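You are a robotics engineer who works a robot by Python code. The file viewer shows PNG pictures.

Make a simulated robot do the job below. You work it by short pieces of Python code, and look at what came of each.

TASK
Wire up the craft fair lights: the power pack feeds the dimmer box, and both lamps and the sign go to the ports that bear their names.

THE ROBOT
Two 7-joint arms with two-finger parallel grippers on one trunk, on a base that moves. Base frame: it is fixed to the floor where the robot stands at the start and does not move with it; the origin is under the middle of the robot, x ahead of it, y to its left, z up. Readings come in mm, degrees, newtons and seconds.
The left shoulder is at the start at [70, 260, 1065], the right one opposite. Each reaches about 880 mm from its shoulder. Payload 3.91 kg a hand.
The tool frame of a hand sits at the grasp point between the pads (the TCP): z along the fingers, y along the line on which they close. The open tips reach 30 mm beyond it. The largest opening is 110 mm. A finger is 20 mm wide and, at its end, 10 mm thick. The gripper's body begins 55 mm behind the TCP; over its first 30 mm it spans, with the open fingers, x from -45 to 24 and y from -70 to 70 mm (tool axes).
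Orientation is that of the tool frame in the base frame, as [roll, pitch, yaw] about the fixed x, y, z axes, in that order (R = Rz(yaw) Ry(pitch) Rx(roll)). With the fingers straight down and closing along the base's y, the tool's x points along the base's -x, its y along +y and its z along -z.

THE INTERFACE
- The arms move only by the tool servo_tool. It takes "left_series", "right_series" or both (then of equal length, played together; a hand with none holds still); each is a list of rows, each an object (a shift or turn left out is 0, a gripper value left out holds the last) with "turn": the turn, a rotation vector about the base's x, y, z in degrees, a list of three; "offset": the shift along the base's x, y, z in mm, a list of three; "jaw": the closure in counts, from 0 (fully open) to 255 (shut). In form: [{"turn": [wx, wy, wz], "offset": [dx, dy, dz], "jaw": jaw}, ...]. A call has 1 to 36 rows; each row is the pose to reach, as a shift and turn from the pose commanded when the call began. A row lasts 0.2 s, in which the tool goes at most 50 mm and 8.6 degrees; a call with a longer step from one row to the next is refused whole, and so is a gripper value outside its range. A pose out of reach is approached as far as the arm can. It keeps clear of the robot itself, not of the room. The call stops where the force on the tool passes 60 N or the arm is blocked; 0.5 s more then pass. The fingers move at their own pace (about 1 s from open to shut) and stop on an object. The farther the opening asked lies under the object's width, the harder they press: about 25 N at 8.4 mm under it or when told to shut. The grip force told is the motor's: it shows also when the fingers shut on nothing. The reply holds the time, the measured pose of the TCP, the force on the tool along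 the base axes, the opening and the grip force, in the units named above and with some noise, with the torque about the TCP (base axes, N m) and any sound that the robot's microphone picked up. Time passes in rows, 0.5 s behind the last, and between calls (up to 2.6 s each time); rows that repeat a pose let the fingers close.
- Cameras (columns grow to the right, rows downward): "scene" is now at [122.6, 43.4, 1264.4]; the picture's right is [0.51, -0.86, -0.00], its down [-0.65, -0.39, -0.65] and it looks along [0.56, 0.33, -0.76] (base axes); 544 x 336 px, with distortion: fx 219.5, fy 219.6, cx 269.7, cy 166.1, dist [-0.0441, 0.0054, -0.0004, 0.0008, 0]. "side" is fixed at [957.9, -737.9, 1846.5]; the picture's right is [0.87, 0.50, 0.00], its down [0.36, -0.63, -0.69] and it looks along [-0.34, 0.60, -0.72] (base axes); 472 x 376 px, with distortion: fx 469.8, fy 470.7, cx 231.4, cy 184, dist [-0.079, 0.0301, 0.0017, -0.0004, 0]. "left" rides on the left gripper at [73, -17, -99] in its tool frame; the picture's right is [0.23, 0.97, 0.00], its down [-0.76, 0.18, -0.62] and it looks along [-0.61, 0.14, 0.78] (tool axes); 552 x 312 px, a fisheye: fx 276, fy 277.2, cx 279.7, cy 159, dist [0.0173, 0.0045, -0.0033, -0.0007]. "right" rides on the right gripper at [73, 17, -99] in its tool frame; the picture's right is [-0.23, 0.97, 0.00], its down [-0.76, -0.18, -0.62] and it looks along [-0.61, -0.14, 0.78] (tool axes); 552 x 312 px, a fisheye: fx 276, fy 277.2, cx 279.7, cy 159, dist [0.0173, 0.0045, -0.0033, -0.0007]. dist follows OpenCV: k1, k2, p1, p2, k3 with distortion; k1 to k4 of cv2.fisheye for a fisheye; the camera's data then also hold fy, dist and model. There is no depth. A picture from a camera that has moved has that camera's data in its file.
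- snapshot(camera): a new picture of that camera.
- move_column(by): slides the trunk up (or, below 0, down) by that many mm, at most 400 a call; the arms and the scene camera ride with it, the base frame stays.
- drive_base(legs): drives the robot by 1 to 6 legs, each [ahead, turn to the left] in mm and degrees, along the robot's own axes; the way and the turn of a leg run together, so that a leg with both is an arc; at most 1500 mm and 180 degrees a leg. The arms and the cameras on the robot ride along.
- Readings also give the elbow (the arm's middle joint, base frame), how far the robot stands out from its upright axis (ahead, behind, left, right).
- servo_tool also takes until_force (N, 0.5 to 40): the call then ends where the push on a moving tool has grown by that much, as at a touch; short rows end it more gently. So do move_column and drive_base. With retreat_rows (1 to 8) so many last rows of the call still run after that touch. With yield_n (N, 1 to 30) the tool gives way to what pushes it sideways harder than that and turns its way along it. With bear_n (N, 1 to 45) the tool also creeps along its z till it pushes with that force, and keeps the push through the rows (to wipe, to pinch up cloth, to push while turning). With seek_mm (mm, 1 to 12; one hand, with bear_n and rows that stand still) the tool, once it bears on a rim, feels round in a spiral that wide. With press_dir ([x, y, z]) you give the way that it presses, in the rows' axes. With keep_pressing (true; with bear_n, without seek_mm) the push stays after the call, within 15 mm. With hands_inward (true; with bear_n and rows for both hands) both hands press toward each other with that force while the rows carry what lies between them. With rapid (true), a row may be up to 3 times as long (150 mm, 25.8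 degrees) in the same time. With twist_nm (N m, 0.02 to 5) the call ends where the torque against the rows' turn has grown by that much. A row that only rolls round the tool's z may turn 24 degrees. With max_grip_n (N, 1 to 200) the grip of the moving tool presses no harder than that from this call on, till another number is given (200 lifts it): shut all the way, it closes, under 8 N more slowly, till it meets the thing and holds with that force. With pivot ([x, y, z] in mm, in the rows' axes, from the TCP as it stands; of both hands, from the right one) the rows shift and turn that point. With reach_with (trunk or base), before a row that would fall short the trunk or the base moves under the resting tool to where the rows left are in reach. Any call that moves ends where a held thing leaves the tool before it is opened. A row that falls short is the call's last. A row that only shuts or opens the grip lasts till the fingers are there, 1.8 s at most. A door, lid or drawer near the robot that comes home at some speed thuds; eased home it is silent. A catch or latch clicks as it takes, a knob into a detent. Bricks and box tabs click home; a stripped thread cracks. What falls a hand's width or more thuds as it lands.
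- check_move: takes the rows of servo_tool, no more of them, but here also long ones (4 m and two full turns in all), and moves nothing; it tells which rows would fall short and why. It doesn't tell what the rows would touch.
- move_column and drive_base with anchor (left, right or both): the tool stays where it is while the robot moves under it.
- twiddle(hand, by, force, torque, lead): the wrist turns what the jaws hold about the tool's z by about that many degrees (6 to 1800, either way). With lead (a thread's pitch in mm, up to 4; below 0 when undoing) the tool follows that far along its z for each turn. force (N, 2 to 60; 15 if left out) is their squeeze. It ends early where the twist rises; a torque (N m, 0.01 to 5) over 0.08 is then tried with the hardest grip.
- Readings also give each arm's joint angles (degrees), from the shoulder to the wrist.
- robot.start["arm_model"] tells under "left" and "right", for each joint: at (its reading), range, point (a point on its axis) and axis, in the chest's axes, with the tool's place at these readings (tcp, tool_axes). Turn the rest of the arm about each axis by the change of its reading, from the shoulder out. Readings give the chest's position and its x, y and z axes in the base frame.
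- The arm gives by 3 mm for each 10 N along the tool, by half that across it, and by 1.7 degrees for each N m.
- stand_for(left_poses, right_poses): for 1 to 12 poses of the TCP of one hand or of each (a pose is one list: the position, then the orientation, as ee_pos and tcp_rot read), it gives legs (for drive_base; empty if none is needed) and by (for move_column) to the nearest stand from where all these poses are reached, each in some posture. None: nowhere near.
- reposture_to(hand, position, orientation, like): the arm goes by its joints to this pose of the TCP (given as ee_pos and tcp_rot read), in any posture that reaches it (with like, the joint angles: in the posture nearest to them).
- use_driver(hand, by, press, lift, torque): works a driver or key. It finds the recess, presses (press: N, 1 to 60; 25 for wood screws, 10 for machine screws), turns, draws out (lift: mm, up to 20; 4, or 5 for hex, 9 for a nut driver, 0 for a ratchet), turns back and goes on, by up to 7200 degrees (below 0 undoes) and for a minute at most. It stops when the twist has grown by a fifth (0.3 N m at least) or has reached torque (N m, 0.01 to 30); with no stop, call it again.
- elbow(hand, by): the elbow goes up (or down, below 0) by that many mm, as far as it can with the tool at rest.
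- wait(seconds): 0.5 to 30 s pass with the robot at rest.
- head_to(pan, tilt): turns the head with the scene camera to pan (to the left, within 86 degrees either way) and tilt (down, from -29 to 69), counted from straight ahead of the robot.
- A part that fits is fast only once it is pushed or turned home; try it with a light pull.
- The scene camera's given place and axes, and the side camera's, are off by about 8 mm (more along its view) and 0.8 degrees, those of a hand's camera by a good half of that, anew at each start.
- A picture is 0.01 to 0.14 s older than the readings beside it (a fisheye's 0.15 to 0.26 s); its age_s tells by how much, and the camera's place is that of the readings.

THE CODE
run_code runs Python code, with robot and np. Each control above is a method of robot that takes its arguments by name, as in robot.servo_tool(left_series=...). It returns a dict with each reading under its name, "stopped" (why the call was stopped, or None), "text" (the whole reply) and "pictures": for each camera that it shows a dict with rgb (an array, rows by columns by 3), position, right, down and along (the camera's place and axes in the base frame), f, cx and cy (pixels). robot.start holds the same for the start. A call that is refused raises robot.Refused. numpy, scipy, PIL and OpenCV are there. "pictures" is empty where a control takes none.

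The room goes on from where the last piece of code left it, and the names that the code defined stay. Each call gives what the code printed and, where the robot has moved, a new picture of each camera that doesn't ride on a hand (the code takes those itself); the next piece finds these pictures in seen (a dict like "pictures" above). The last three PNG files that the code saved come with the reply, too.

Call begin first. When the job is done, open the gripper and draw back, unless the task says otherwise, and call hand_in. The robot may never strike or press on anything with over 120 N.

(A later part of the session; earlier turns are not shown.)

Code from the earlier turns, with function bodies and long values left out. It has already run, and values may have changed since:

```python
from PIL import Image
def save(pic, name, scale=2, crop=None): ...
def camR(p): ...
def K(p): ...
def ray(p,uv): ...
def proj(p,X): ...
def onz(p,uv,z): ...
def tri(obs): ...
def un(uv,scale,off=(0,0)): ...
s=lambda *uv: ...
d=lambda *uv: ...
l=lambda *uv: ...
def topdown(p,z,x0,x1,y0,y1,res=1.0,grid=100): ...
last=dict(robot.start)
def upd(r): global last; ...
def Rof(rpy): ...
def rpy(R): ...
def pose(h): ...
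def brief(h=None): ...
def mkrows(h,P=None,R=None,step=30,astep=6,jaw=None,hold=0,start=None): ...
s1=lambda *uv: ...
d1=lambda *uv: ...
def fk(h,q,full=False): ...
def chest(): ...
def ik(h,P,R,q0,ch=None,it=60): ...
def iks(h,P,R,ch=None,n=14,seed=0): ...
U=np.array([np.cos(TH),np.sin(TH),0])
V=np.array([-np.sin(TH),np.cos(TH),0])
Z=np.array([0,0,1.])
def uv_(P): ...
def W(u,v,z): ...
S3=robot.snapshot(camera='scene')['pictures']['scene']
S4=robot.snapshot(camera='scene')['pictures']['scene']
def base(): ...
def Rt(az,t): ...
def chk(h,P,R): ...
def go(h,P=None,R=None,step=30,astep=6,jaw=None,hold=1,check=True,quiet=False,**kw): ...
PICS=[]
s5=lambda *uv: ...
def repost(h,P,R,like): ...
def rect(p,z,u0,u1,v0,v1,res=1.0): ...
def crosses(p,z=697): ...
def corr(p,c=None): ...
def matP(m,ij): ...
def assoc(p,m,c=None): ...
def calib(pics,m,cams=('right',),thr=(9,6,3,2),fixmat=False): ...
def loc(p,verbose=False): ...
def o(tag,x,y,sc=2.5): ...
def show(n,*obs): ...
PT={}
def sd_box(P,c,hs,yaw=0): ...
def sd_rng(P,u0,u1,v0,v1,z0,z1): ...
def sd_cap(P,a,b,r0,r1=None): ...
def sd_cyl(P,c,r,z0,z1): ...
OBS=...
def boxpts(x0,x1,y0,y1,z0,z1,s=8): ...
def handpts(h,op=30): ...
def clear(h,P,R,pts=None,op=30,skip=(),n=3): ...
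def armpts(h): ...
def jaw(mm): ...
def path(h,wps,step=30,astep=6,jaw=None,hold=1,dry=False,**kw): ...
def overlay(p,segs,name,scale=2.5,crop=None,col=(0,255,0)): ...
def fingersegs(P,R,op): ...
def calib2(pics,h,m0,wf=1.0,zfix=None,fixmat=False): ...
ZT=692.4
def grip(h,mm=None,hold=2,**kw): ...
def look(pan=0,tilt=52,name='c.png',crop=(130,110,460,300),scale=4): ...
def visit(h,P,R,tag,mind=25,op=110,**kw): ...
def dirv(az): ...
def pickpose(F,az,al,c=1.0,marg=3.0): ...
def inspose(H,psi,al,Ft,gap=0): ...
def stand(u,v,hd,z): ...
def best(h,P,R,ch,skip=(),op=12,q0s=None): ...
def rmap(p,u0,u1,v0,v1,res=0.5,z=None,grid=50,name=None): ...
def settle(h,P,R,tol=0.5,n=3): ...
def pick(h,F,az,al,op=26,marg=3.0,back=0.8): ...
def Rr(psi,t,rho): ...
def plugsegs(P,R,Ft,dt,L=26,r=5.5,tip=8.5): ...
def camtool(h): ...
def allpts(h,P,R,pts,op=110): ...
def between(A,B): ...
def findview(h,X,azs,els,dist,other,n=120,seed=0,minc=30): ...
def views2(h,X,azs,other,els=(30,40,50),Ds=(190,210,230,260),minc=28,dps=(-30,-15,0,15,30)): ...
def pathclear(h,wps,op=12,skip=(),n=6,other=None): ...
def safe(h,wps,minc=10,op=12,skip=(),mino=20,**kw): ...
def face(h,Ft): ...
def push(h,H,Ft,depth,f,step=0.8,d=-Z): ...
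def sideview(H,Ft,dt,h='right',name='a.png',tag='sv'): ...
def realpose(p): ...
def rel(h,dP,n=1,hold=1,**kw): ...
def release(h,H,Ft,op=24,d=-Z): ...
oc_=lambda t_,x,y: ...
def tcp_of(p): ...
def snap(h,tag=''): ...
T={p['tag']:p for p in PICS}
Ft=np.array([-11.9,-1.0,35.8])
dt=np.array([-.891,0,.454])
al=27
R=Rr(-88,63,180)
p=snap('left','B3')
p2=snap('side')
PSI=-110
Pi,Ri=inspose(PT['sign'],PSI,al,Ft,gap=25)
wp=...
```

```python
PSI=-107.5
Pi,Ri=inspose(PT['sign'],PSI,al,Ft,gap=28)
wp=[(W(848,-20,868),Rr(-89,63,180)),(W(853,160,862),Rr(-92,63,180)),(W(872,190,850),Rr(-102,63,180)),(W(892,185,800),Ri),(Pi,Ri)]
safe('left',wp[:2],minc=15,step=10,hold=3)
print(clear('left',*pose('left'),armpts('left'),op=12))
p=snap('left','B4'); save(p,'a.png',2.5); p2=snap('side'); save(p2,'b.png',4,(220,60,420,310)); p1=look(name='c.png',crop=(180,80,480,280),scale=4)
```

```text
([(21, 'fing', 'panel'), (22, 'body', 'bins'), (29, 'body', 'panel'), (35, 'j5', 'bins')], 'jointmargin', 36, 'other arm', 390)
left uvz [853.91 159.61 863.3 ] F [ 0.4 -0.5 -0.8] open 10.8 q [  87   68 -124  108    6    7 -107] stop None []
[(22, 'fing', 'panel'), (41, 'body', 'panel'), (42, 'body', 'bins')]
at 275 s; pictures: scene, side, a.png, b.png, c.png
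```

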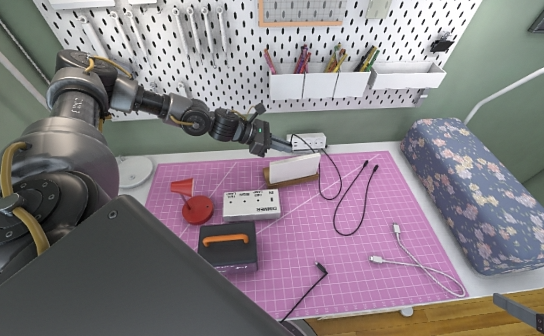

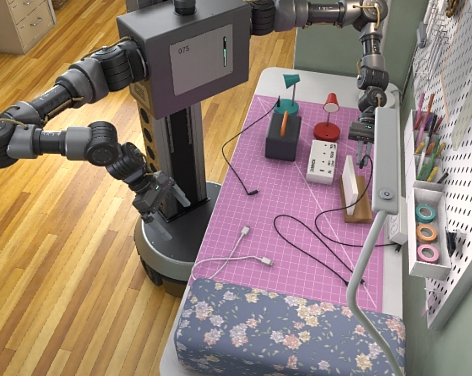

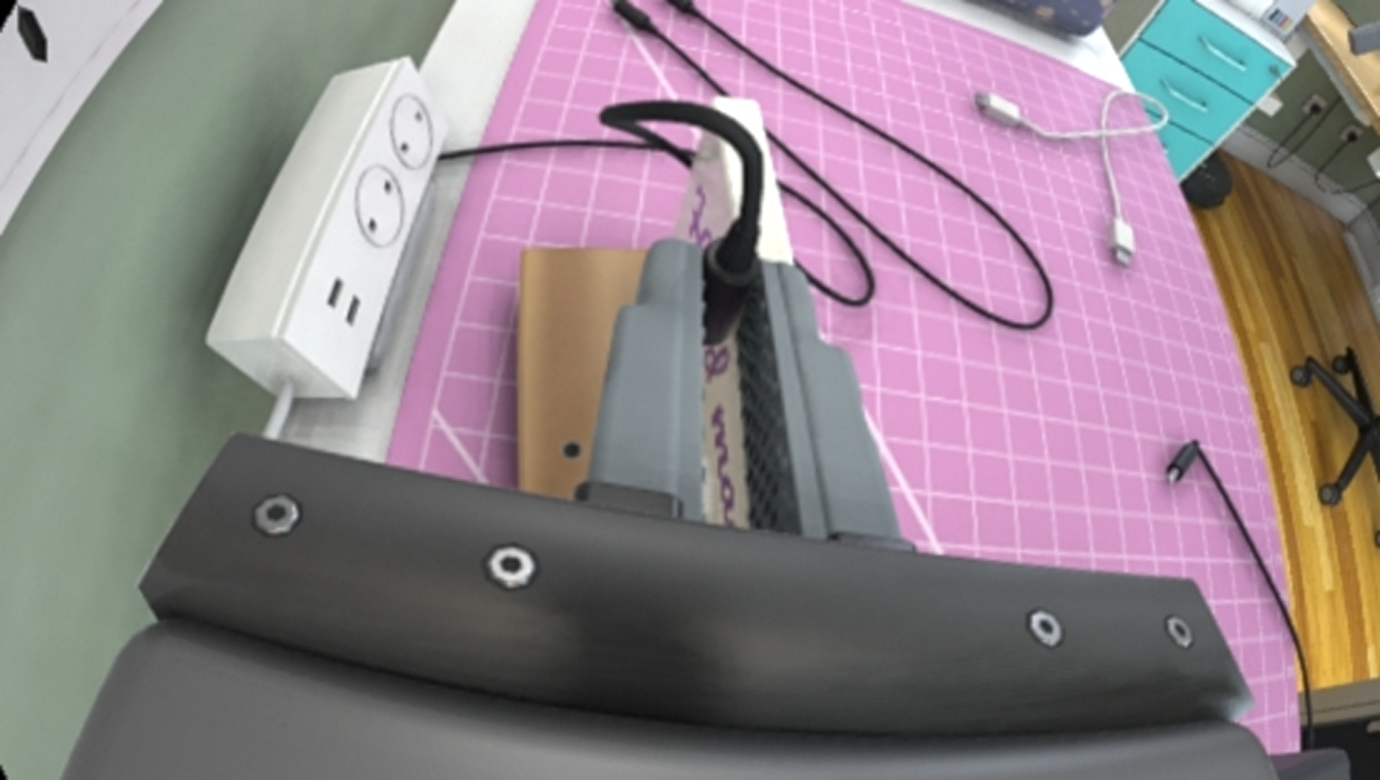

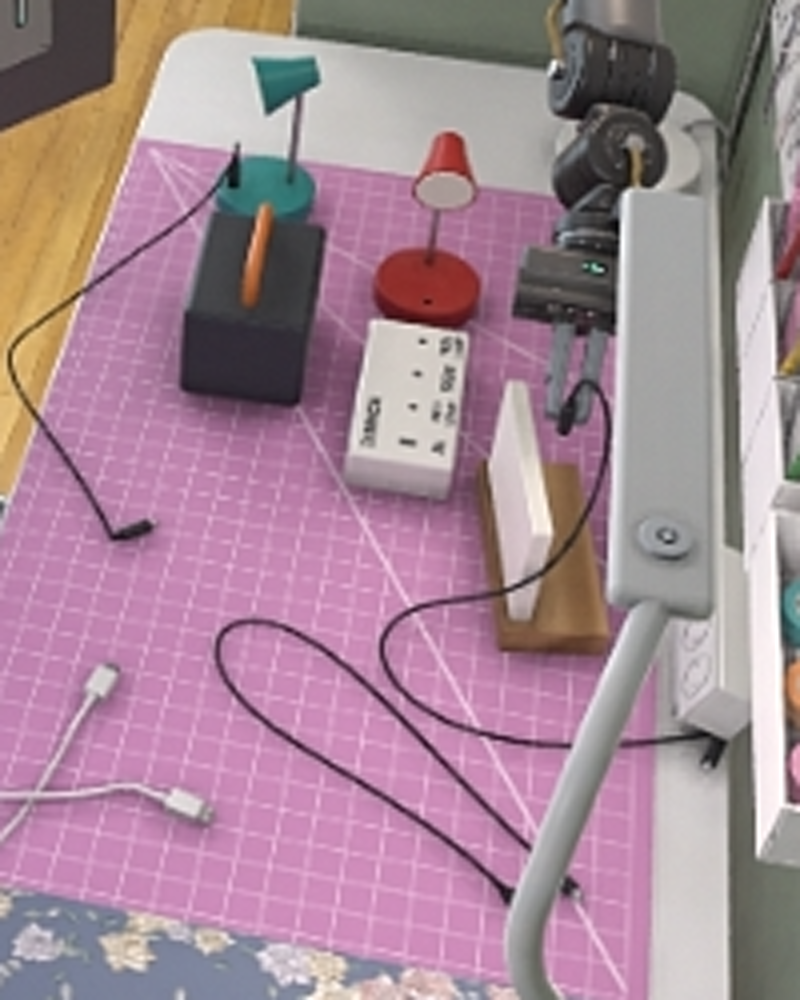

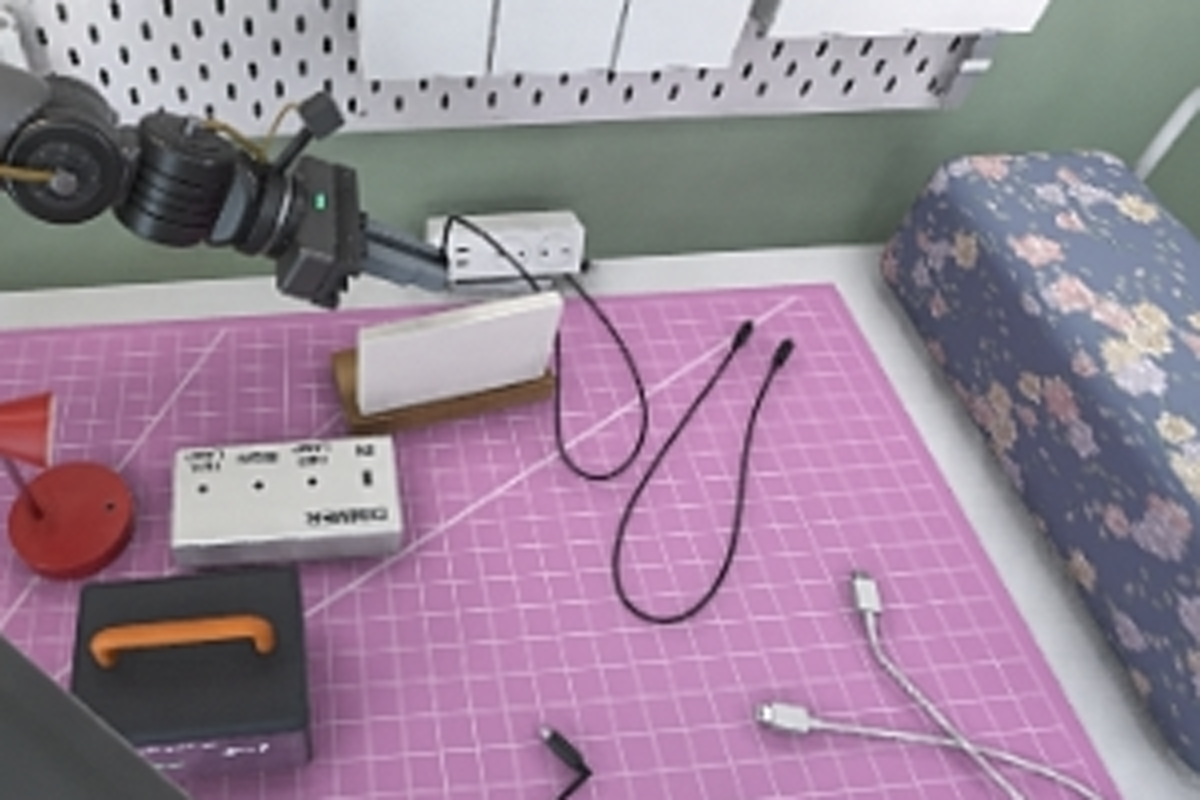

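```python
print('sign hole now',uv_(onz(loc(T['B4'],True),un((571,450),2.5),PT['sign'][2])),uv_(PT['sign']))
r=safe('left',wp[2:],minc=9,step=7,astep=2.5,hold=2,skip=[('fing','signbase'),('fing','table')],until_force=6)
print(clear('left',*pose('left'),armpts('left'),op=12,skip=[('fing','signbase')]))
def hover(h,H,Ft,dt,name='a.png',tag='hv',crop=(230,70,350,190)):
    p=snap(h,tag); Pr,Rr_=realpose(p); e=Pr+Rr_@Ft-H; e2=p['tcp'][0]+p['tcp'][1]@Ft-H
    print('n',len(p['X']),'face-hole real',uv_(e),'cam',uv_(e2),'read',uv_(face(h,Ft)-H),'axis',uv_(Rr_@dt)*57.3)
    a=np.linspace(0,2*np.pi,25)[:,None]; ring=H+3*(np.cos(a)*U+np.sin(a)*V)
    if name: Image.fromarray(np.hstack([overlay(loc(p),[],None,6,crop),overlay(loc(p),plugsegs(Pr,Rr_,Ft,dt)+[ring],None,6,crop)])).save(name)
    return e,p
e,p=hover('left',PT['sign'],Ft,dt); save(p,'b.png',2.5); p1=look(name='c.png',crop=(150,80,450,280),scale=4)
```

```text
B4 106 dpos uvz [ 0.55 -0.02 -0.21] drot [-0.12  0.03 -0.05]
sign hole now [881.27 125.81 720.03] [881.5  125.96 720.03]
([(13, 'body', 'panel'), (20, 'fing', 'panel'), (20, 'j5', 'pegboard'), (22, 'cam', 'bins')], 'jointmargin', 37, 'other arm', 410)
left uvz [887.45 151.45 773.1 ] F [ 0.2  0.1 -0.6] open 10.8 q [  72   55 -118   79    7   35 -115] stop None []
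[(11, 'body', 'panel'), (24, 'j5', 'pegboard'), (25, 'fing', 'panel')]
n 43 face-hole real [-0.03  0.64 26.88] cam [-1.96 -0.51 28.44] read [-0.8  -0.11 26.18] axis [  0.3    0.02 -57.3 ]
at 280 s; pictures: scene, side, a.png, b.png, c.png
```

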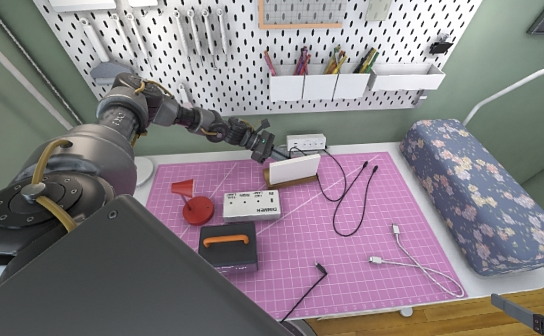

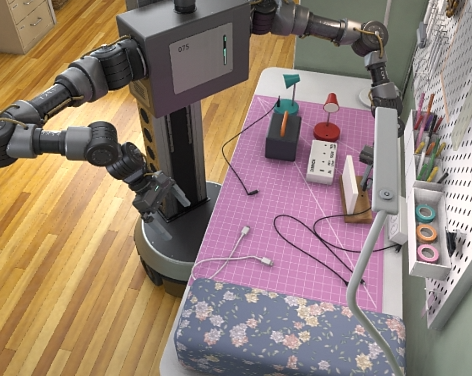

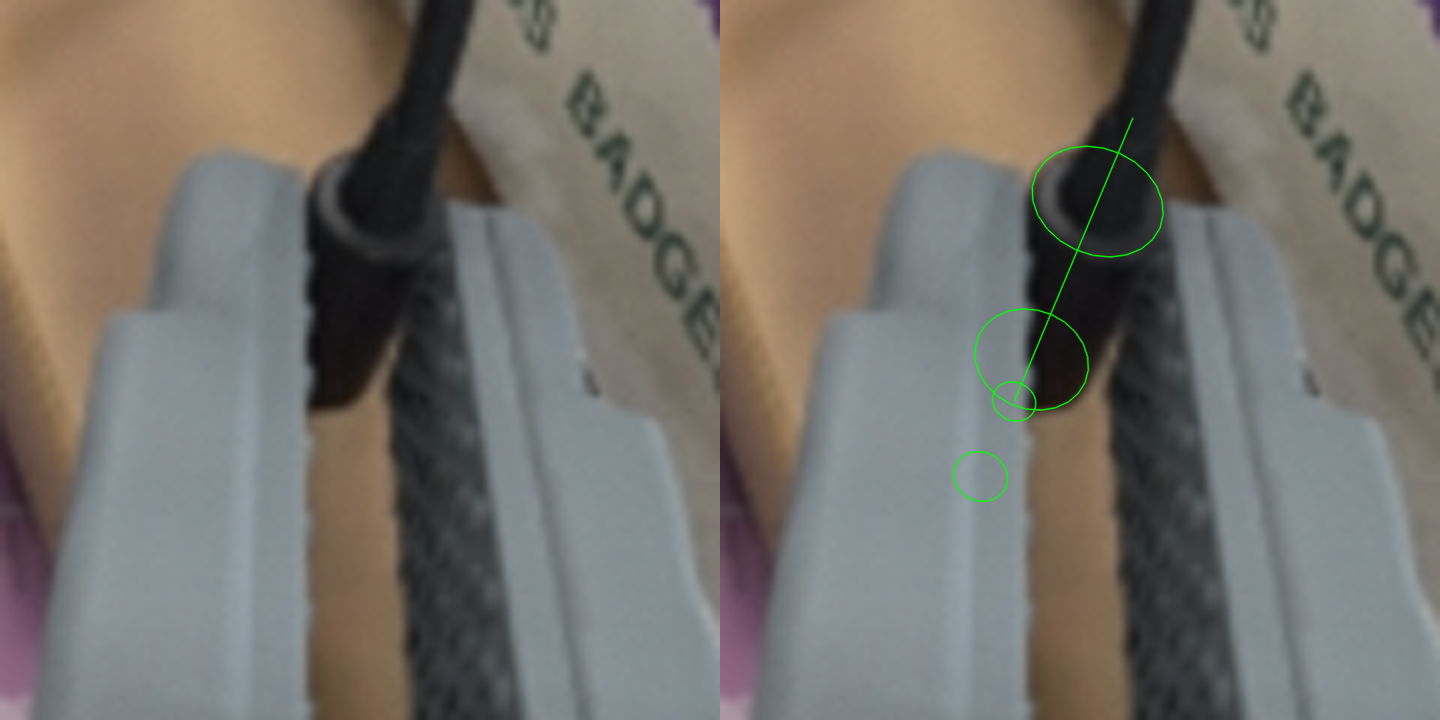

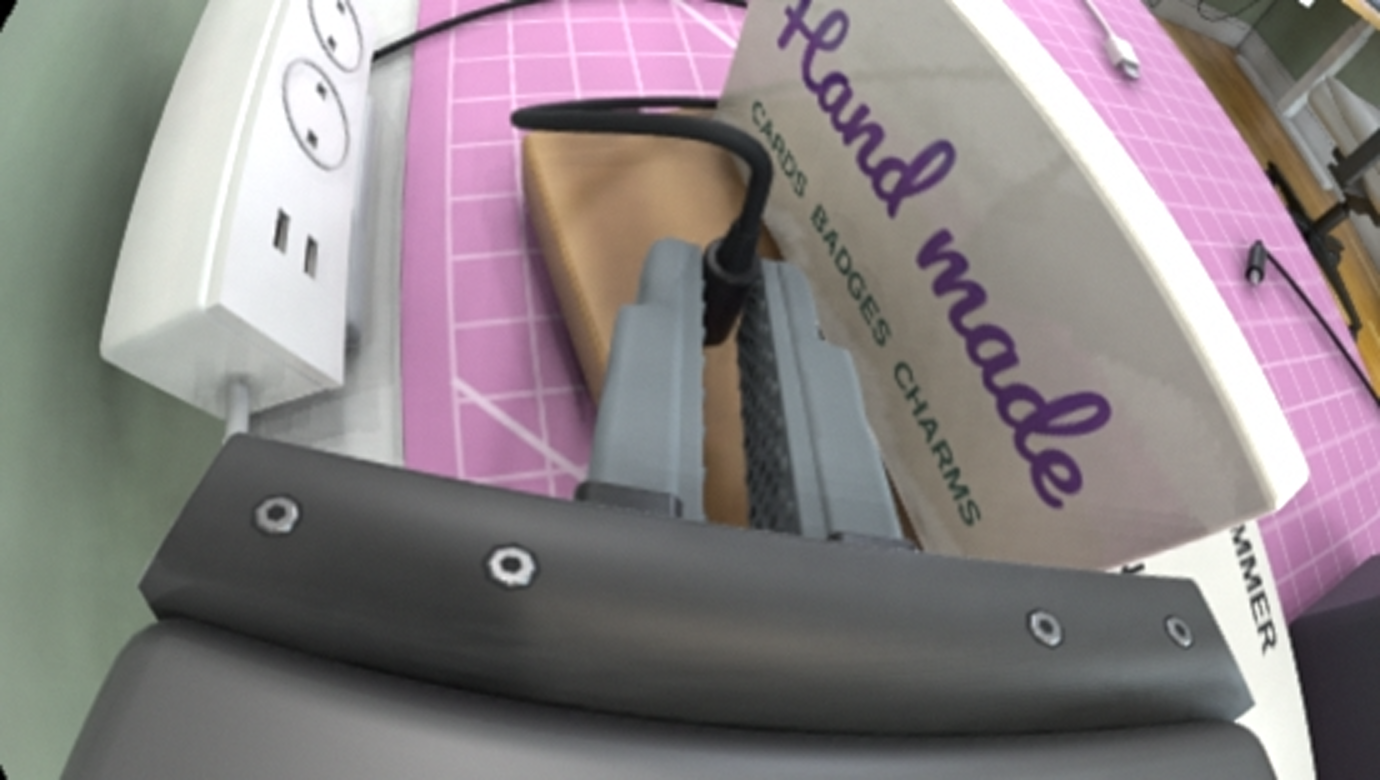

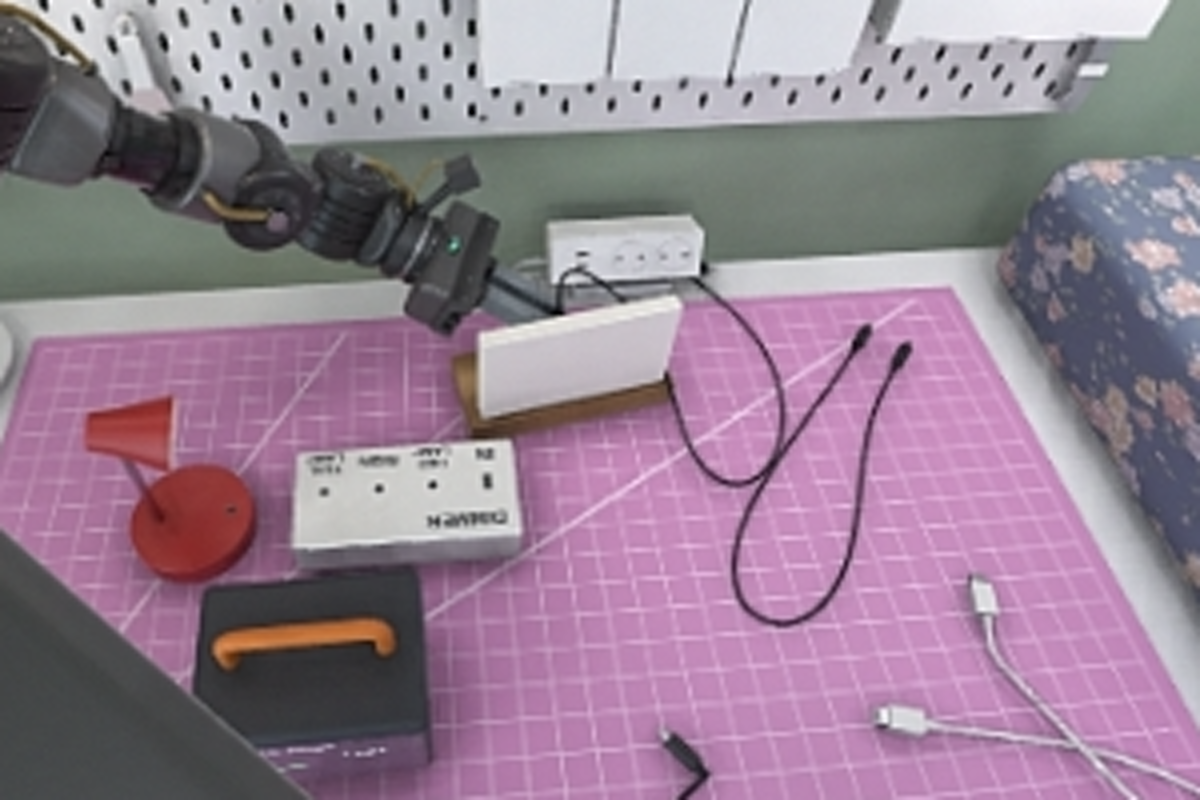

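```python
def align(h,H,Ft,dt,gap,n=3,tol=0.6,d=-Z):
    for i in range(n):
        e,p=hover(h,H,Ft,dt,name=None)
        want=-d*gap; c=want-e; lat=c-(c@d)*d
        if np.linalg.norm(lat)<tol and abs(c@d)<1.5: break
        rel(h,c,n=max(1,int(np.linalg.norm(c)/3)),hold=2)
    return e
e=align('left',PT['sign'],Ft,dt,12.0,n=4)
r=push('left',PT['sign'],Ft,1.0,5,step=0.6)
e,p=hover('left',PT['sign'],Ft,dt)
```

```text
n 45 face-hole real [ 0.    0.65 26.86] cam [-1.96 -0.51 28.44] read [-0.8  -0.11 26.18] axis [  0.3    0.02 -57.3 ]
n 18 face-hole real [ 0.43  0.67 13.27] cam [ 0.18 -1.71 13.88] read [ 1.33 -0.28 14.08] axis [  0.32  -0.07 -57.3 ]
n 15 face-hole real [-0.7  -0.33 11.63] cam [-1.13 -1.13 11.98] read [-0.44 -1.04 10.88] axis [  0.38  -0.01 -57.3 ]
n 11 face-hole real [ 0.74 -0.48 11.55] cam [-0.46 -0.54 12.03] read [ 0.58 -1.11 11.98] axis [  0.38   0.03 -57.3 ]
gap 6.93 lat [-0.81 -1.3   0.  ] F [-0.49 -0.28  0.1 ] T [-0.01, 0.02, -0.02] open 10.8 stop stopped in row 13 (left hand): the force on the tool changed
n 13 face-hole real [-0.55 -0.11  7.11] cam [-1.14 -0.36  7.48] read [-0.81 -1.3   6.93] axis [  0.41  -0.12 -57.3 ]
at 287 s; pictures: scene, side, a.png
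```

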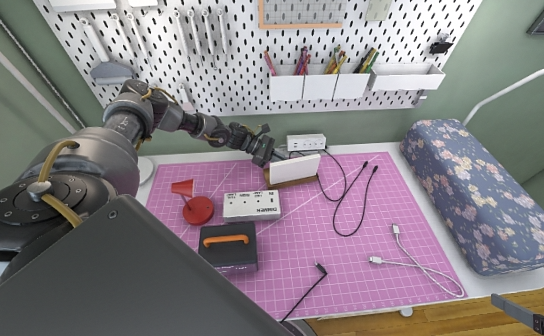

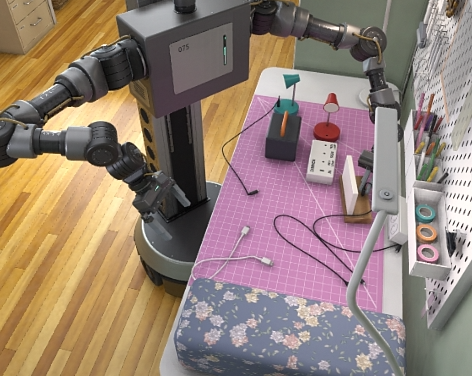

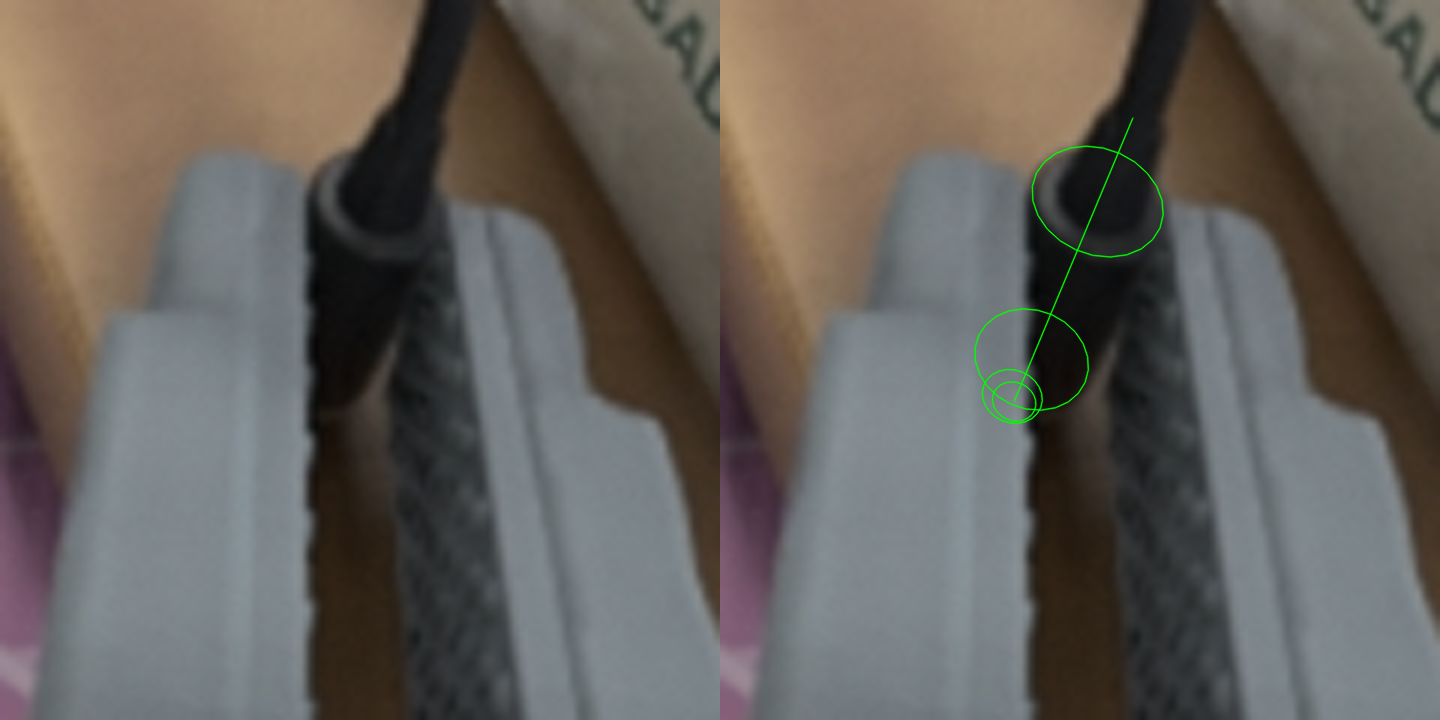

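```python
r=push('left',PT['sign'],Ft,3.0,13,step=0.5)
e,p=hover('left',PT['sign'],Ft,dt)
```

```text
gap 0.86 lat [-0.92 -0.78  0.  ] F [-1.35  0.37  7.6 ] T [-0.21, 0.1, -0.11] open 10.8 stop 
['heard: snap']
n 13 face-hole real [-0.41 -0.03  1.79] cam [-1.16  0.13  2.03] read [-0.92 -0.78  0.86] axis [  0.21  -0.39 -57.3 ]
at 291 s; pictures: scene, side, a.png
```

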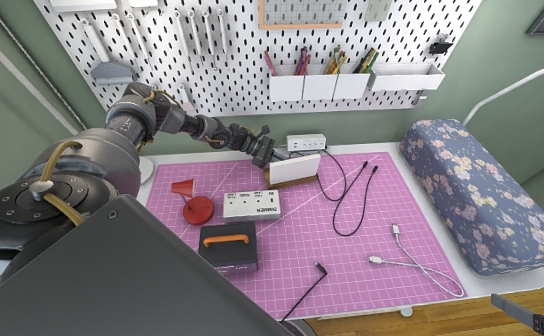

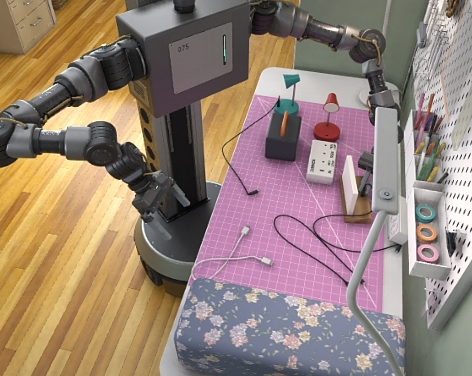

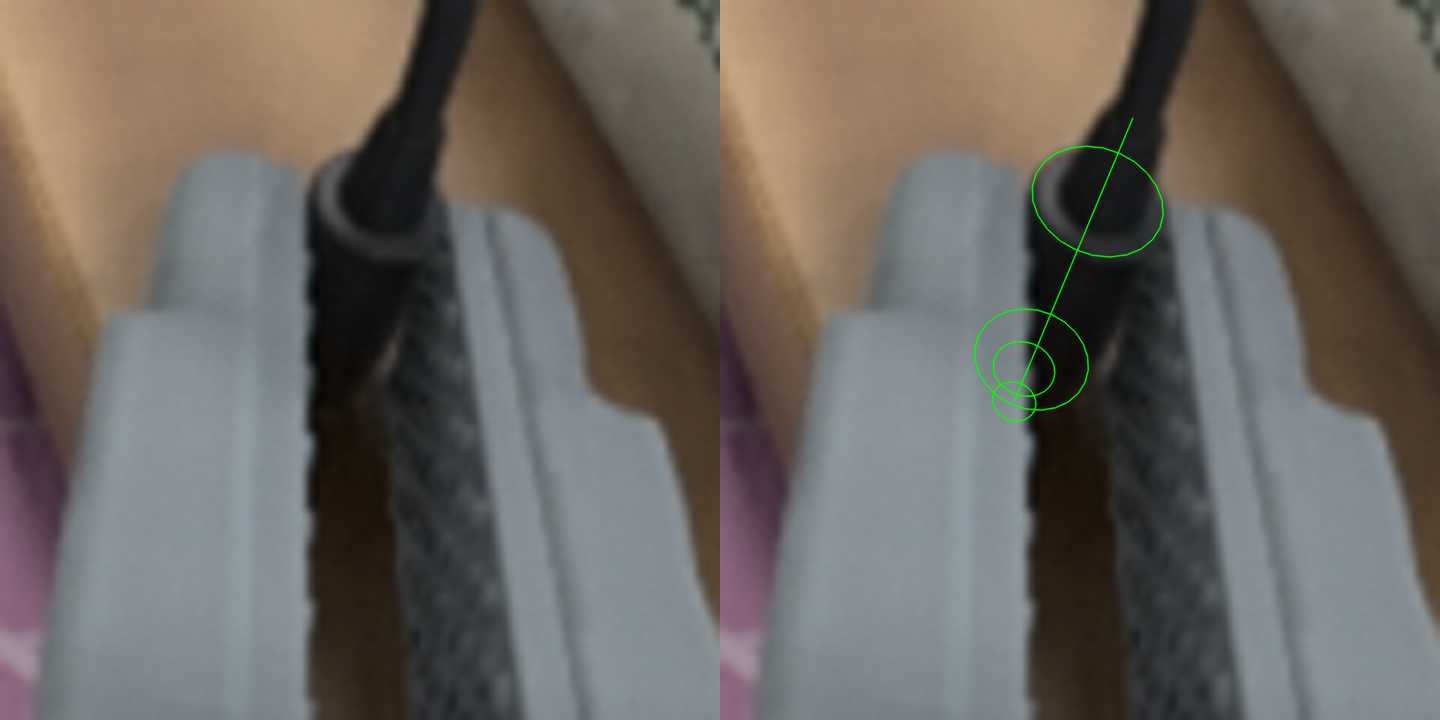

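```python
r=rel('left',-1.6*Z,n=3,hold=2); print(uv_(face('left',Ft)-PT['sign']),uv_(r['left_force']))
release('left',PT['sign'],Ft)
P,R=pose('left')
r=safe('left',[(P+35*dirv(78)+12*Z,None),(P+75*dirv(85)+40*Z,Rr(-100,63,180))],minc=8,op=30,step=6,hold=3,skip=[('fing','signbase'),('fing','table')],until_force=5)
p=snap('left','signdone'); save(p,'a.png',2.5)
uvc=proj(loc(p),PT['sign']+12*Z).astype(int); save(p,'b.png',10,(uvc[0]-45,max(0,uvc[1]-45),uvc[0]+45,uvc[1]+35))
```

```text
[-1.   -0.65  0.46] [-1.23  2.31 12.  ]
 gap 0.47 F [-0.31  0.2   4.97] []
 gap 0.42 F [-0.23 -0.43  0.79] []
 gap 0.42 F [-0.22 -0.45  0.18] []
 gap 0.52 F [ 0.02 -0.19  0.07] []
 gap 0.52 F [-0.34  0.02 -2.07] []
left open 23.8 gf 0.1 F [0.  0.5 0.5] stop None
([(17, 'body', 'panel'), (17, 'j5', 'pegboard'), (20, 'body', 'signbase'), (20, 'fing', 'panel')], 'jointmargin', 38, 'other arm', 410)
left uvz [895.17 225.68 786.4 ] F [ 0.7 -0.1 -0.1] open 23.8 q [  72   67 -117   87    8   32 -116] stop None []
at 302 s; pictures: scene, side, a.png, b.png
```

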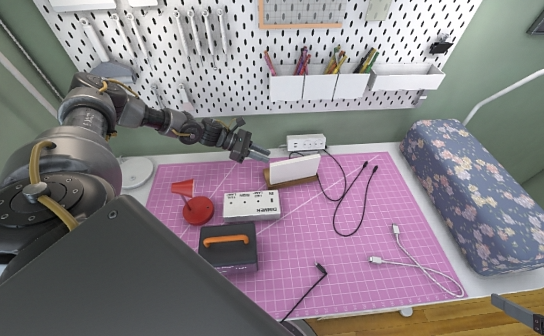

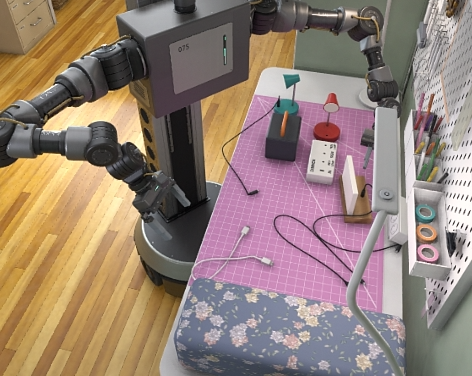

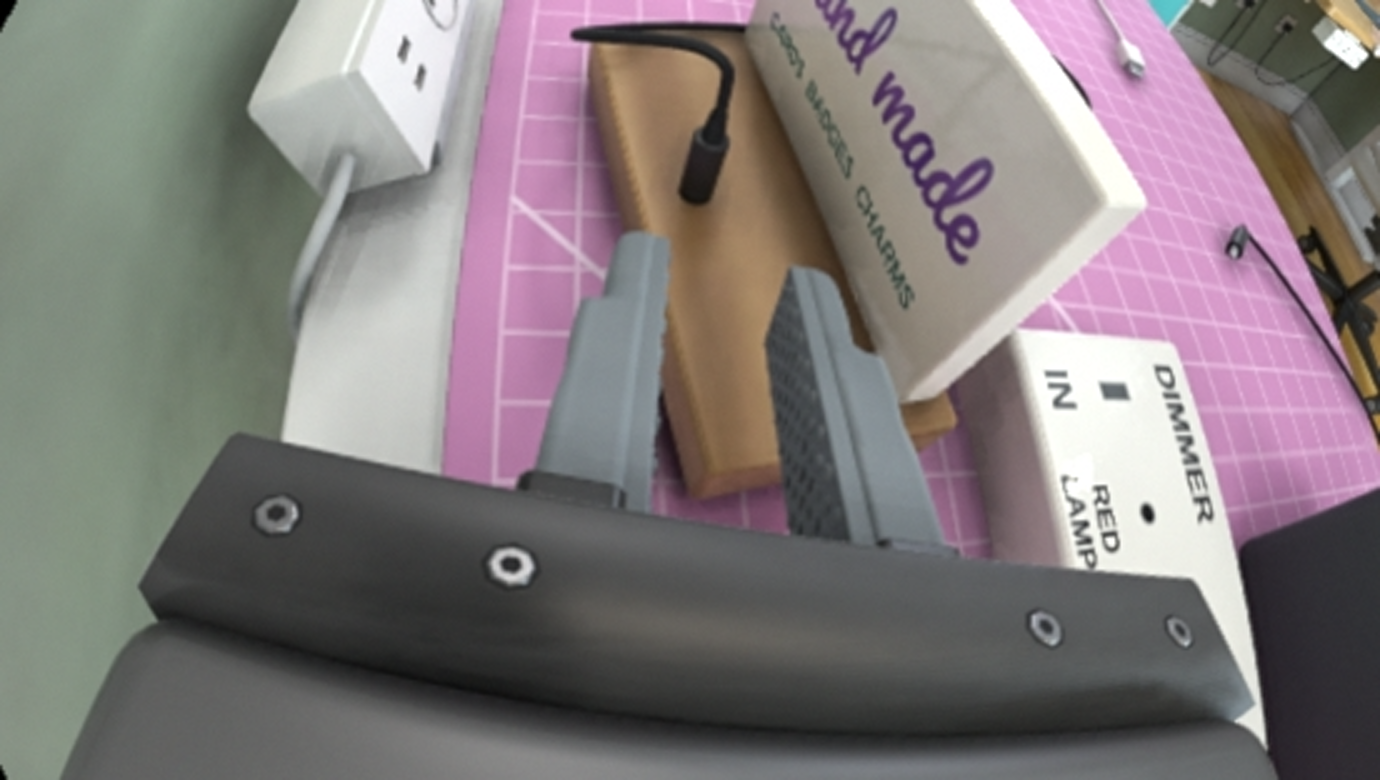

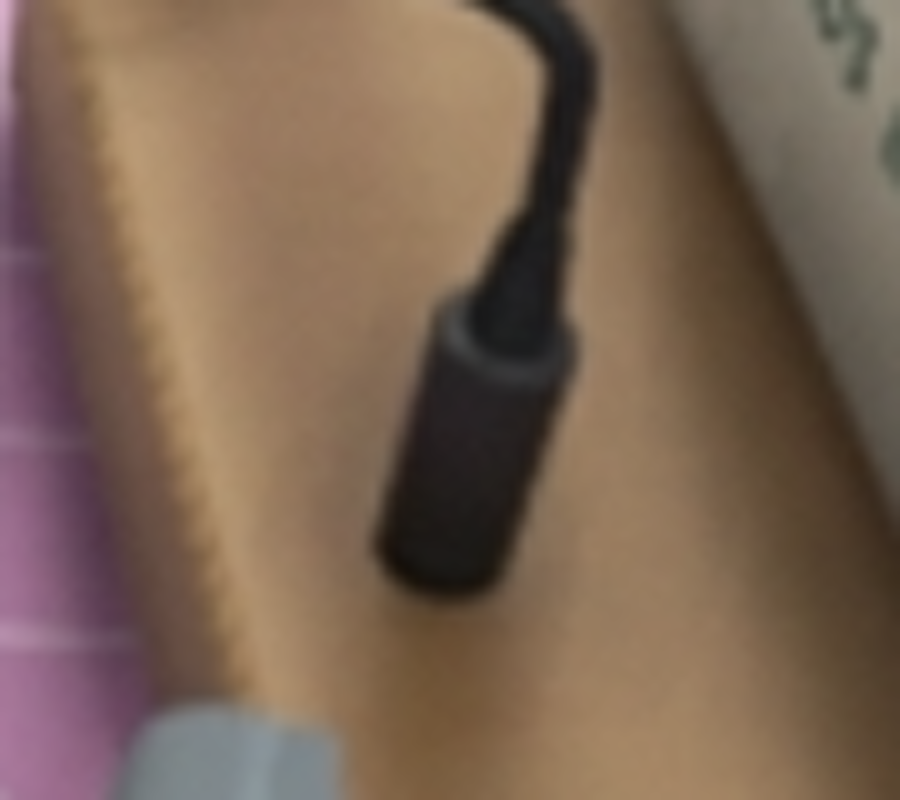

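```python
safe('left',[(W(870,240,850),Rr(-95,60,180)),(W(800,200,940),Rr(-85,50,180)),(W(790,-20,900),Rr(-50,45,180))],minc=12,op=30,step=18,hold=3)
grip('left',110,hold=4)
p=snap('left','B1view'); save(p,'a.png',2.5); rmap(loc(p,True),680,1040,-260,160,0.4,name='b.png')
safe('left',[(W(620,10,1000),Rr(-65,45,180))],op=110,step=25)
print(uv_(last['left_elbow']))
```

```text
([(27, 'fing', 'panel'), (33, 'j5', 'pegboard'), (39, 'wrist', 'pegboard'), (68, 'body', 'bins')], 'jointmargin', 13, 'other arm', 331)
left uvz [790.03 -18.71 900.  ] F [-0.1  0.  -0.7] open 23.8 q [  98   23 -113  111  -55  -42  -20] stop None []
left open 110.0 gf 0.1 F [-0.5  0.6 -0.8] stop None
B1view 113 dpos uvz [-1.58 -0.67 -0.12] drot [-0.08 -0.01 -0.07]
([(52, 'elbow', 'biglamp'), (72, 'upper', 'biglamp'), (74, 'fing', 'panel'), (79, 'fore', 'biglamp')], 'jointmargin', 5, 'other arm', 232)
left uvz [ 619.57    7.6  1000.4 ] F [0.3 0.1 0.8] open 110.0 q [ 119    6 -110  138  -70  -35   17] stop None []
[ 726.27  219.5  1328.4 ]
at 312 s; pictures: scene, side, a.png, b.png
```

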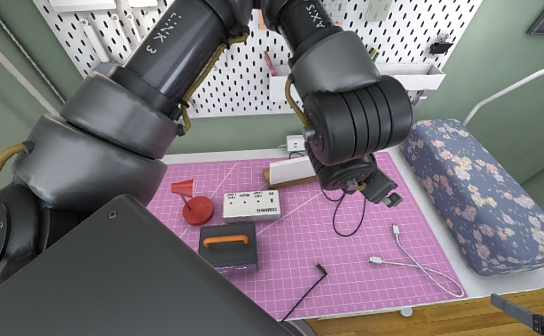

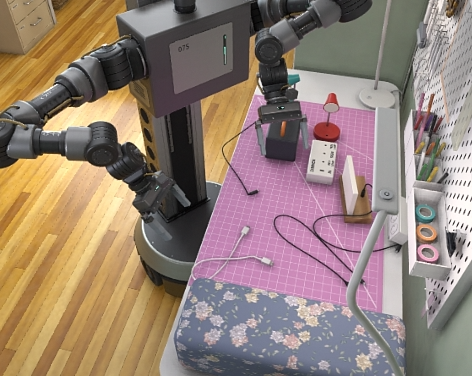

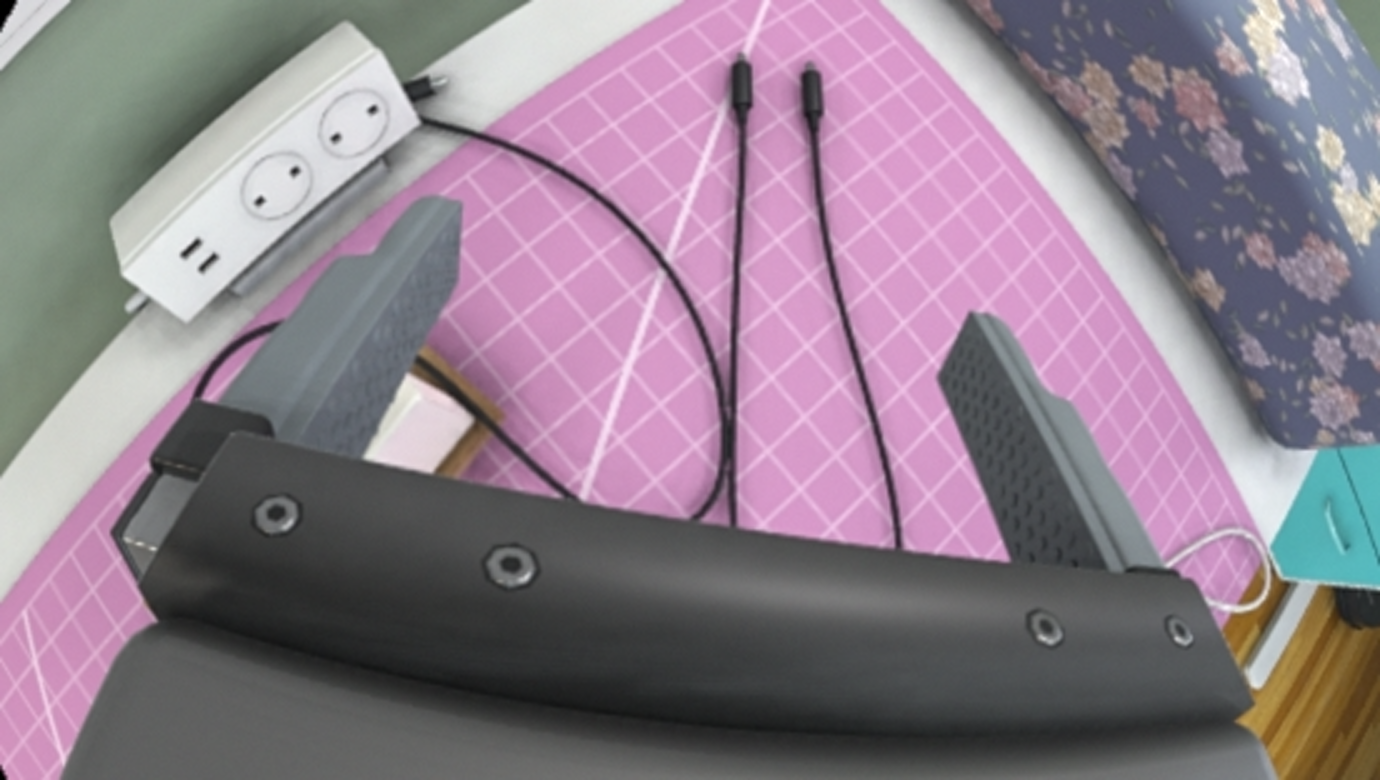

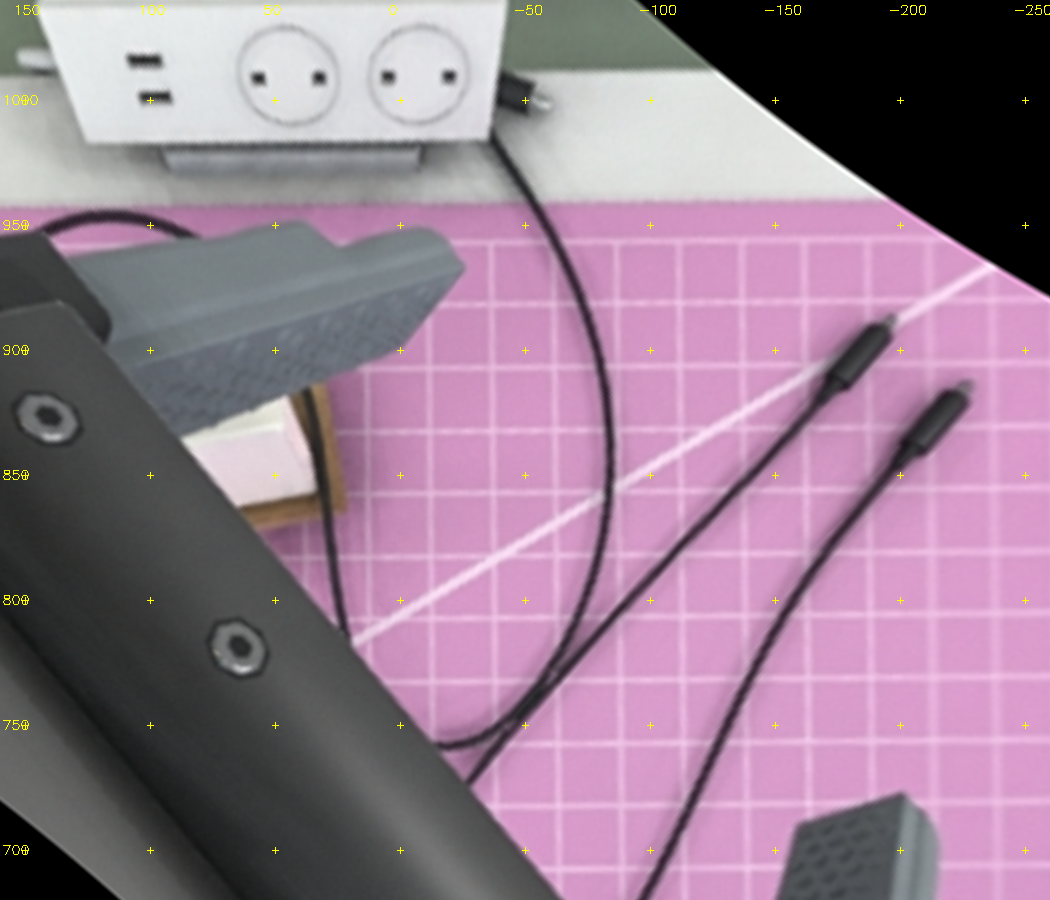

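```python
sc=[p for p in PICS if p['cam']=='scene']; hi=[p for p in sc if p['position'][2]>1590][-1]
show('bar end',s1(218,210),(S4,un((635,152),2)),(hi,(243,65)))
show('bar root',(S4,un((478,165),2)),(S3,un((812,216),2)),(hi,(133,71)))
```

```text
bar end [ 850.98  350.65 1348.02] [3.8, 1.7, 2.2]
bar root [ 854.43  690.21 1327.67] [5.0, 3.9, 3.6]
at 312 s; pictures: none, as the robot has not moved
```

```python
OBS['biglamp']=lambda P:np.minimum(np.minimum(sd_cyl(P,(914,724),85,692,720),sd_cap(P,(915,775,700),(870,750,1300),18)),sd_cap(P,(855,750,1330),(851,350,1345),28))
c,C=chest()
for q in ([98,23,-113,111,-55,-42,-20],[100,24,-109,113,-54,-35,71],[95,50,-118,121,-6,-21,-89],[92,11,-99,82,-75,-24,165],last['left_joint angles']):
    el=uv_(fk('left',q,True)[2][3]@C.T+c); print(el,OBS['biglamp'](el[None]))
r=upd(robot.elbow(hand='left',by=-100)); print(uv_(r['left_elbow']),r['left_joint angles'],r['stopped'],clear('left',*pose('left'),armpts('left'),op=110))
```

```text
[ 812.52  291.98 1191.12] [140.89]
[ 813.17  298.64 1205.25] [125.62]
[ 836.23  467.57 1161.61] [151.57]
[ 777.18  218.2  1161.42] [209.74]
[ 725.36  219.97 1329.54] [153.47]
[ 751.6   220.26 1283.  ] [110.9, 8.5, -98.7, 138.7, -83.6, -33.3, 17.8] None [(74, 'elbow', 'biglamp'), (94, 'upper', 'biglamp'), (101, 'fore', 'biglamp')]
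at 313 s; pictures: scene, side
```

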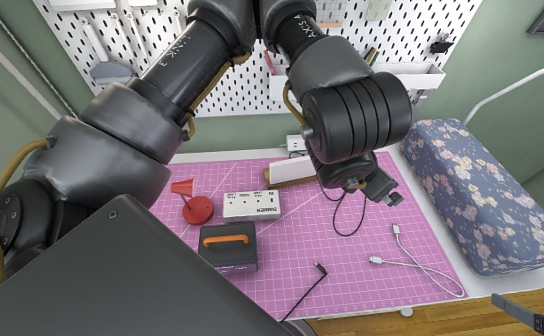

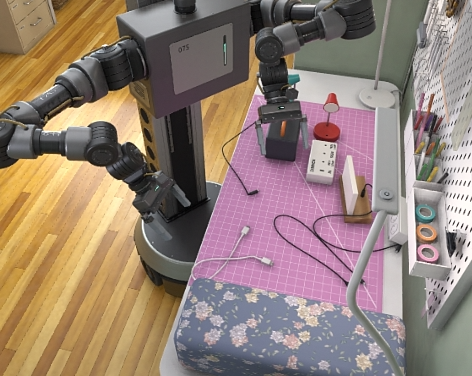

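```python
r=upd(robot.drive_base(legs=[[-15,0],[0,39.5]],until_force=15)); print(r['stopped'],uv_(base()[0]),base()[1]-15.5,uv_(pose('left')[0]),uv_(r['left_elbow']),uv_(pose('right')[0]))
upd(robot.head_to(pan=-5,tilt=55))
print(clear('left',*pose('left'),armpts('left'),op=110)); brief()
for P,R in [(W(520,480,1000),Rr(-70,50,180)),(W(480,500,1000),Rr(-80,60,180)),(W(560,430,980),Rr(-70,55,180))]:
    q,e,m,pts=ik('left',P,R,[80,70,-95,135,-40,-10,-90]); print(q.round(),e,m,uv_(pts[3]),clear('left',P,R,pts,op=110))
```

```text
None [225.45 278.58   0.  ] 0.40000000000000036 [ 687.43  320.03 1000.7 ] [ 651.6   564.29 1284.6 ] [664.24 -31.87 918.9 ]
[(104, 'elbow', 'biglamp'), (124, 'upper', 'biglamp'), (127, 'fing', 'redshade')]
left pos [ 577.   491.8 1000.7] rot [-179.6  -44.5   -9.6] F [-0.3  0.7 -0.8] T [0.02, -0.02, 0.0] open 110.0 gf 0.0 
   q [110.9, 8.3, -99.0, 138.7, -83.7, -33.5, 18.2] elb [477.1, 717.9, 1284.6] stopped None
right pos [648.5 146.4 918.9] rot [180.  -35.4  49.8] F [ 0.1 -0.3  0.1] T [0.0, -0.02, 0.0] open 109.7 gf 0.1 
   q [102.4, 72.5, -109.1, 139.5, -50.8, -20.4, -64.8] elb [511.8, -203.9, 1171.4] stopped None
[ 86.  85. -77. 144. -43.  -0. -79.] 234.35545104722004 0.0 [ 360.95  912.75 1153.96] [(61, 'fore', 'lwall'), (83, 'j5', 'lwall'), (100, 'elbow', 'lwall')]
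[  67.   99.  -77.  144.  -27.   14. -107.] 190.53058510473642 0.0 [ 273.1  916.8 1169.4] [(67, 'j5', 'lwall'), (74, 'fore', 'lwall'), (134, 'fing', 'tealshade')]
[ 80.  69. -83. 144. -38. -17. -83.] 159.80838442980183 0.0 [ 462.22  879.68 1125.92] [(-1, 'elbow', 'lwall'), (15, 'fore', 'lwall'), (19, 'upper', 'lwall')]
at 321 s; pictures: scene, side
```

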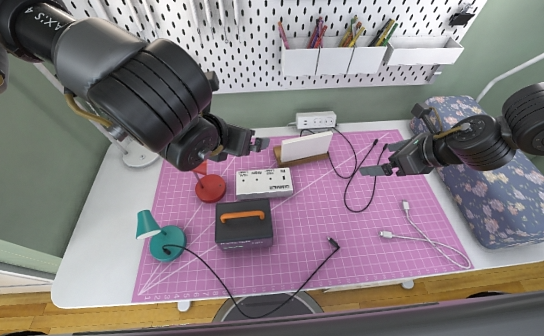

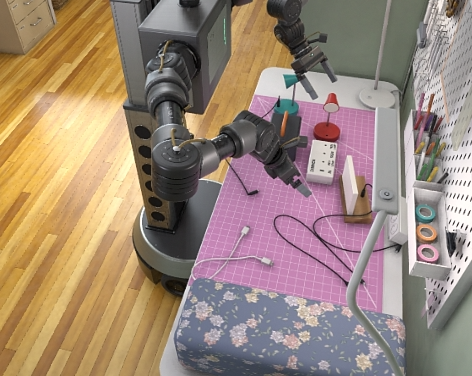

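```python
wp=[(W(750,450,1020),Rr(-15,55,180)),(W(780,590,1030),Rr(0,60,180))]
print(pathclear('left',wp,op=110)); print(path('left',wp,dry=True))
safe('left',wp,op=110,minc=30,step=25); print(uv_(last['left_elbow']),clear('left',*pose('left'),armpts('left'),op=110))
safe('right',[(W(800,-110,850),Rr(0,40,-180))],op=110,hold=3,step=25)
p=snap('right','Cview'); save(p,'a.png',2.5); rmap(loc(p,True),780,1000,-280,0,0.22,z=ZT+5.6,grid=25,name='b.png')
```

```text
([(-34, 'elbow', 'lwall'), (-14, 'upper', 'lwall'), (-7, 'fore', 'lwall'), (122, 'elbow', 'biglamp')], 'jointmargin', 3, 'other arm', 254)
every row is in reach
([(-34, 'elbow', 'lwall'), (-14, 'upper', 'lwall'), (-7, 'fore', 'lwall'), (122, 'elbow', 'biglamp')], 'jointmargin', 3, 'other arm', 254)
Traceback (most recent call last):
  File "code77", line 4, in <module>
    safe('left',wp,op=110,minc=30,step=25); print(uv_(last['left_elbow']),clear('left',*pose('left'),armpts('left'),op=110))
    ~~~~^^^^^^^^^^^^^^^^^^^^^^^^^^^^^^^^^^
  File "code46", line 19, in safe
    if c[0][0][0]<minc or c[4]<mino: raise Exception('too near')
                                     ^^^^^^^^^^^^^^^^^^^^^^^^^^^
Exception: too near
at 321 s; pictures: scene, side
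```

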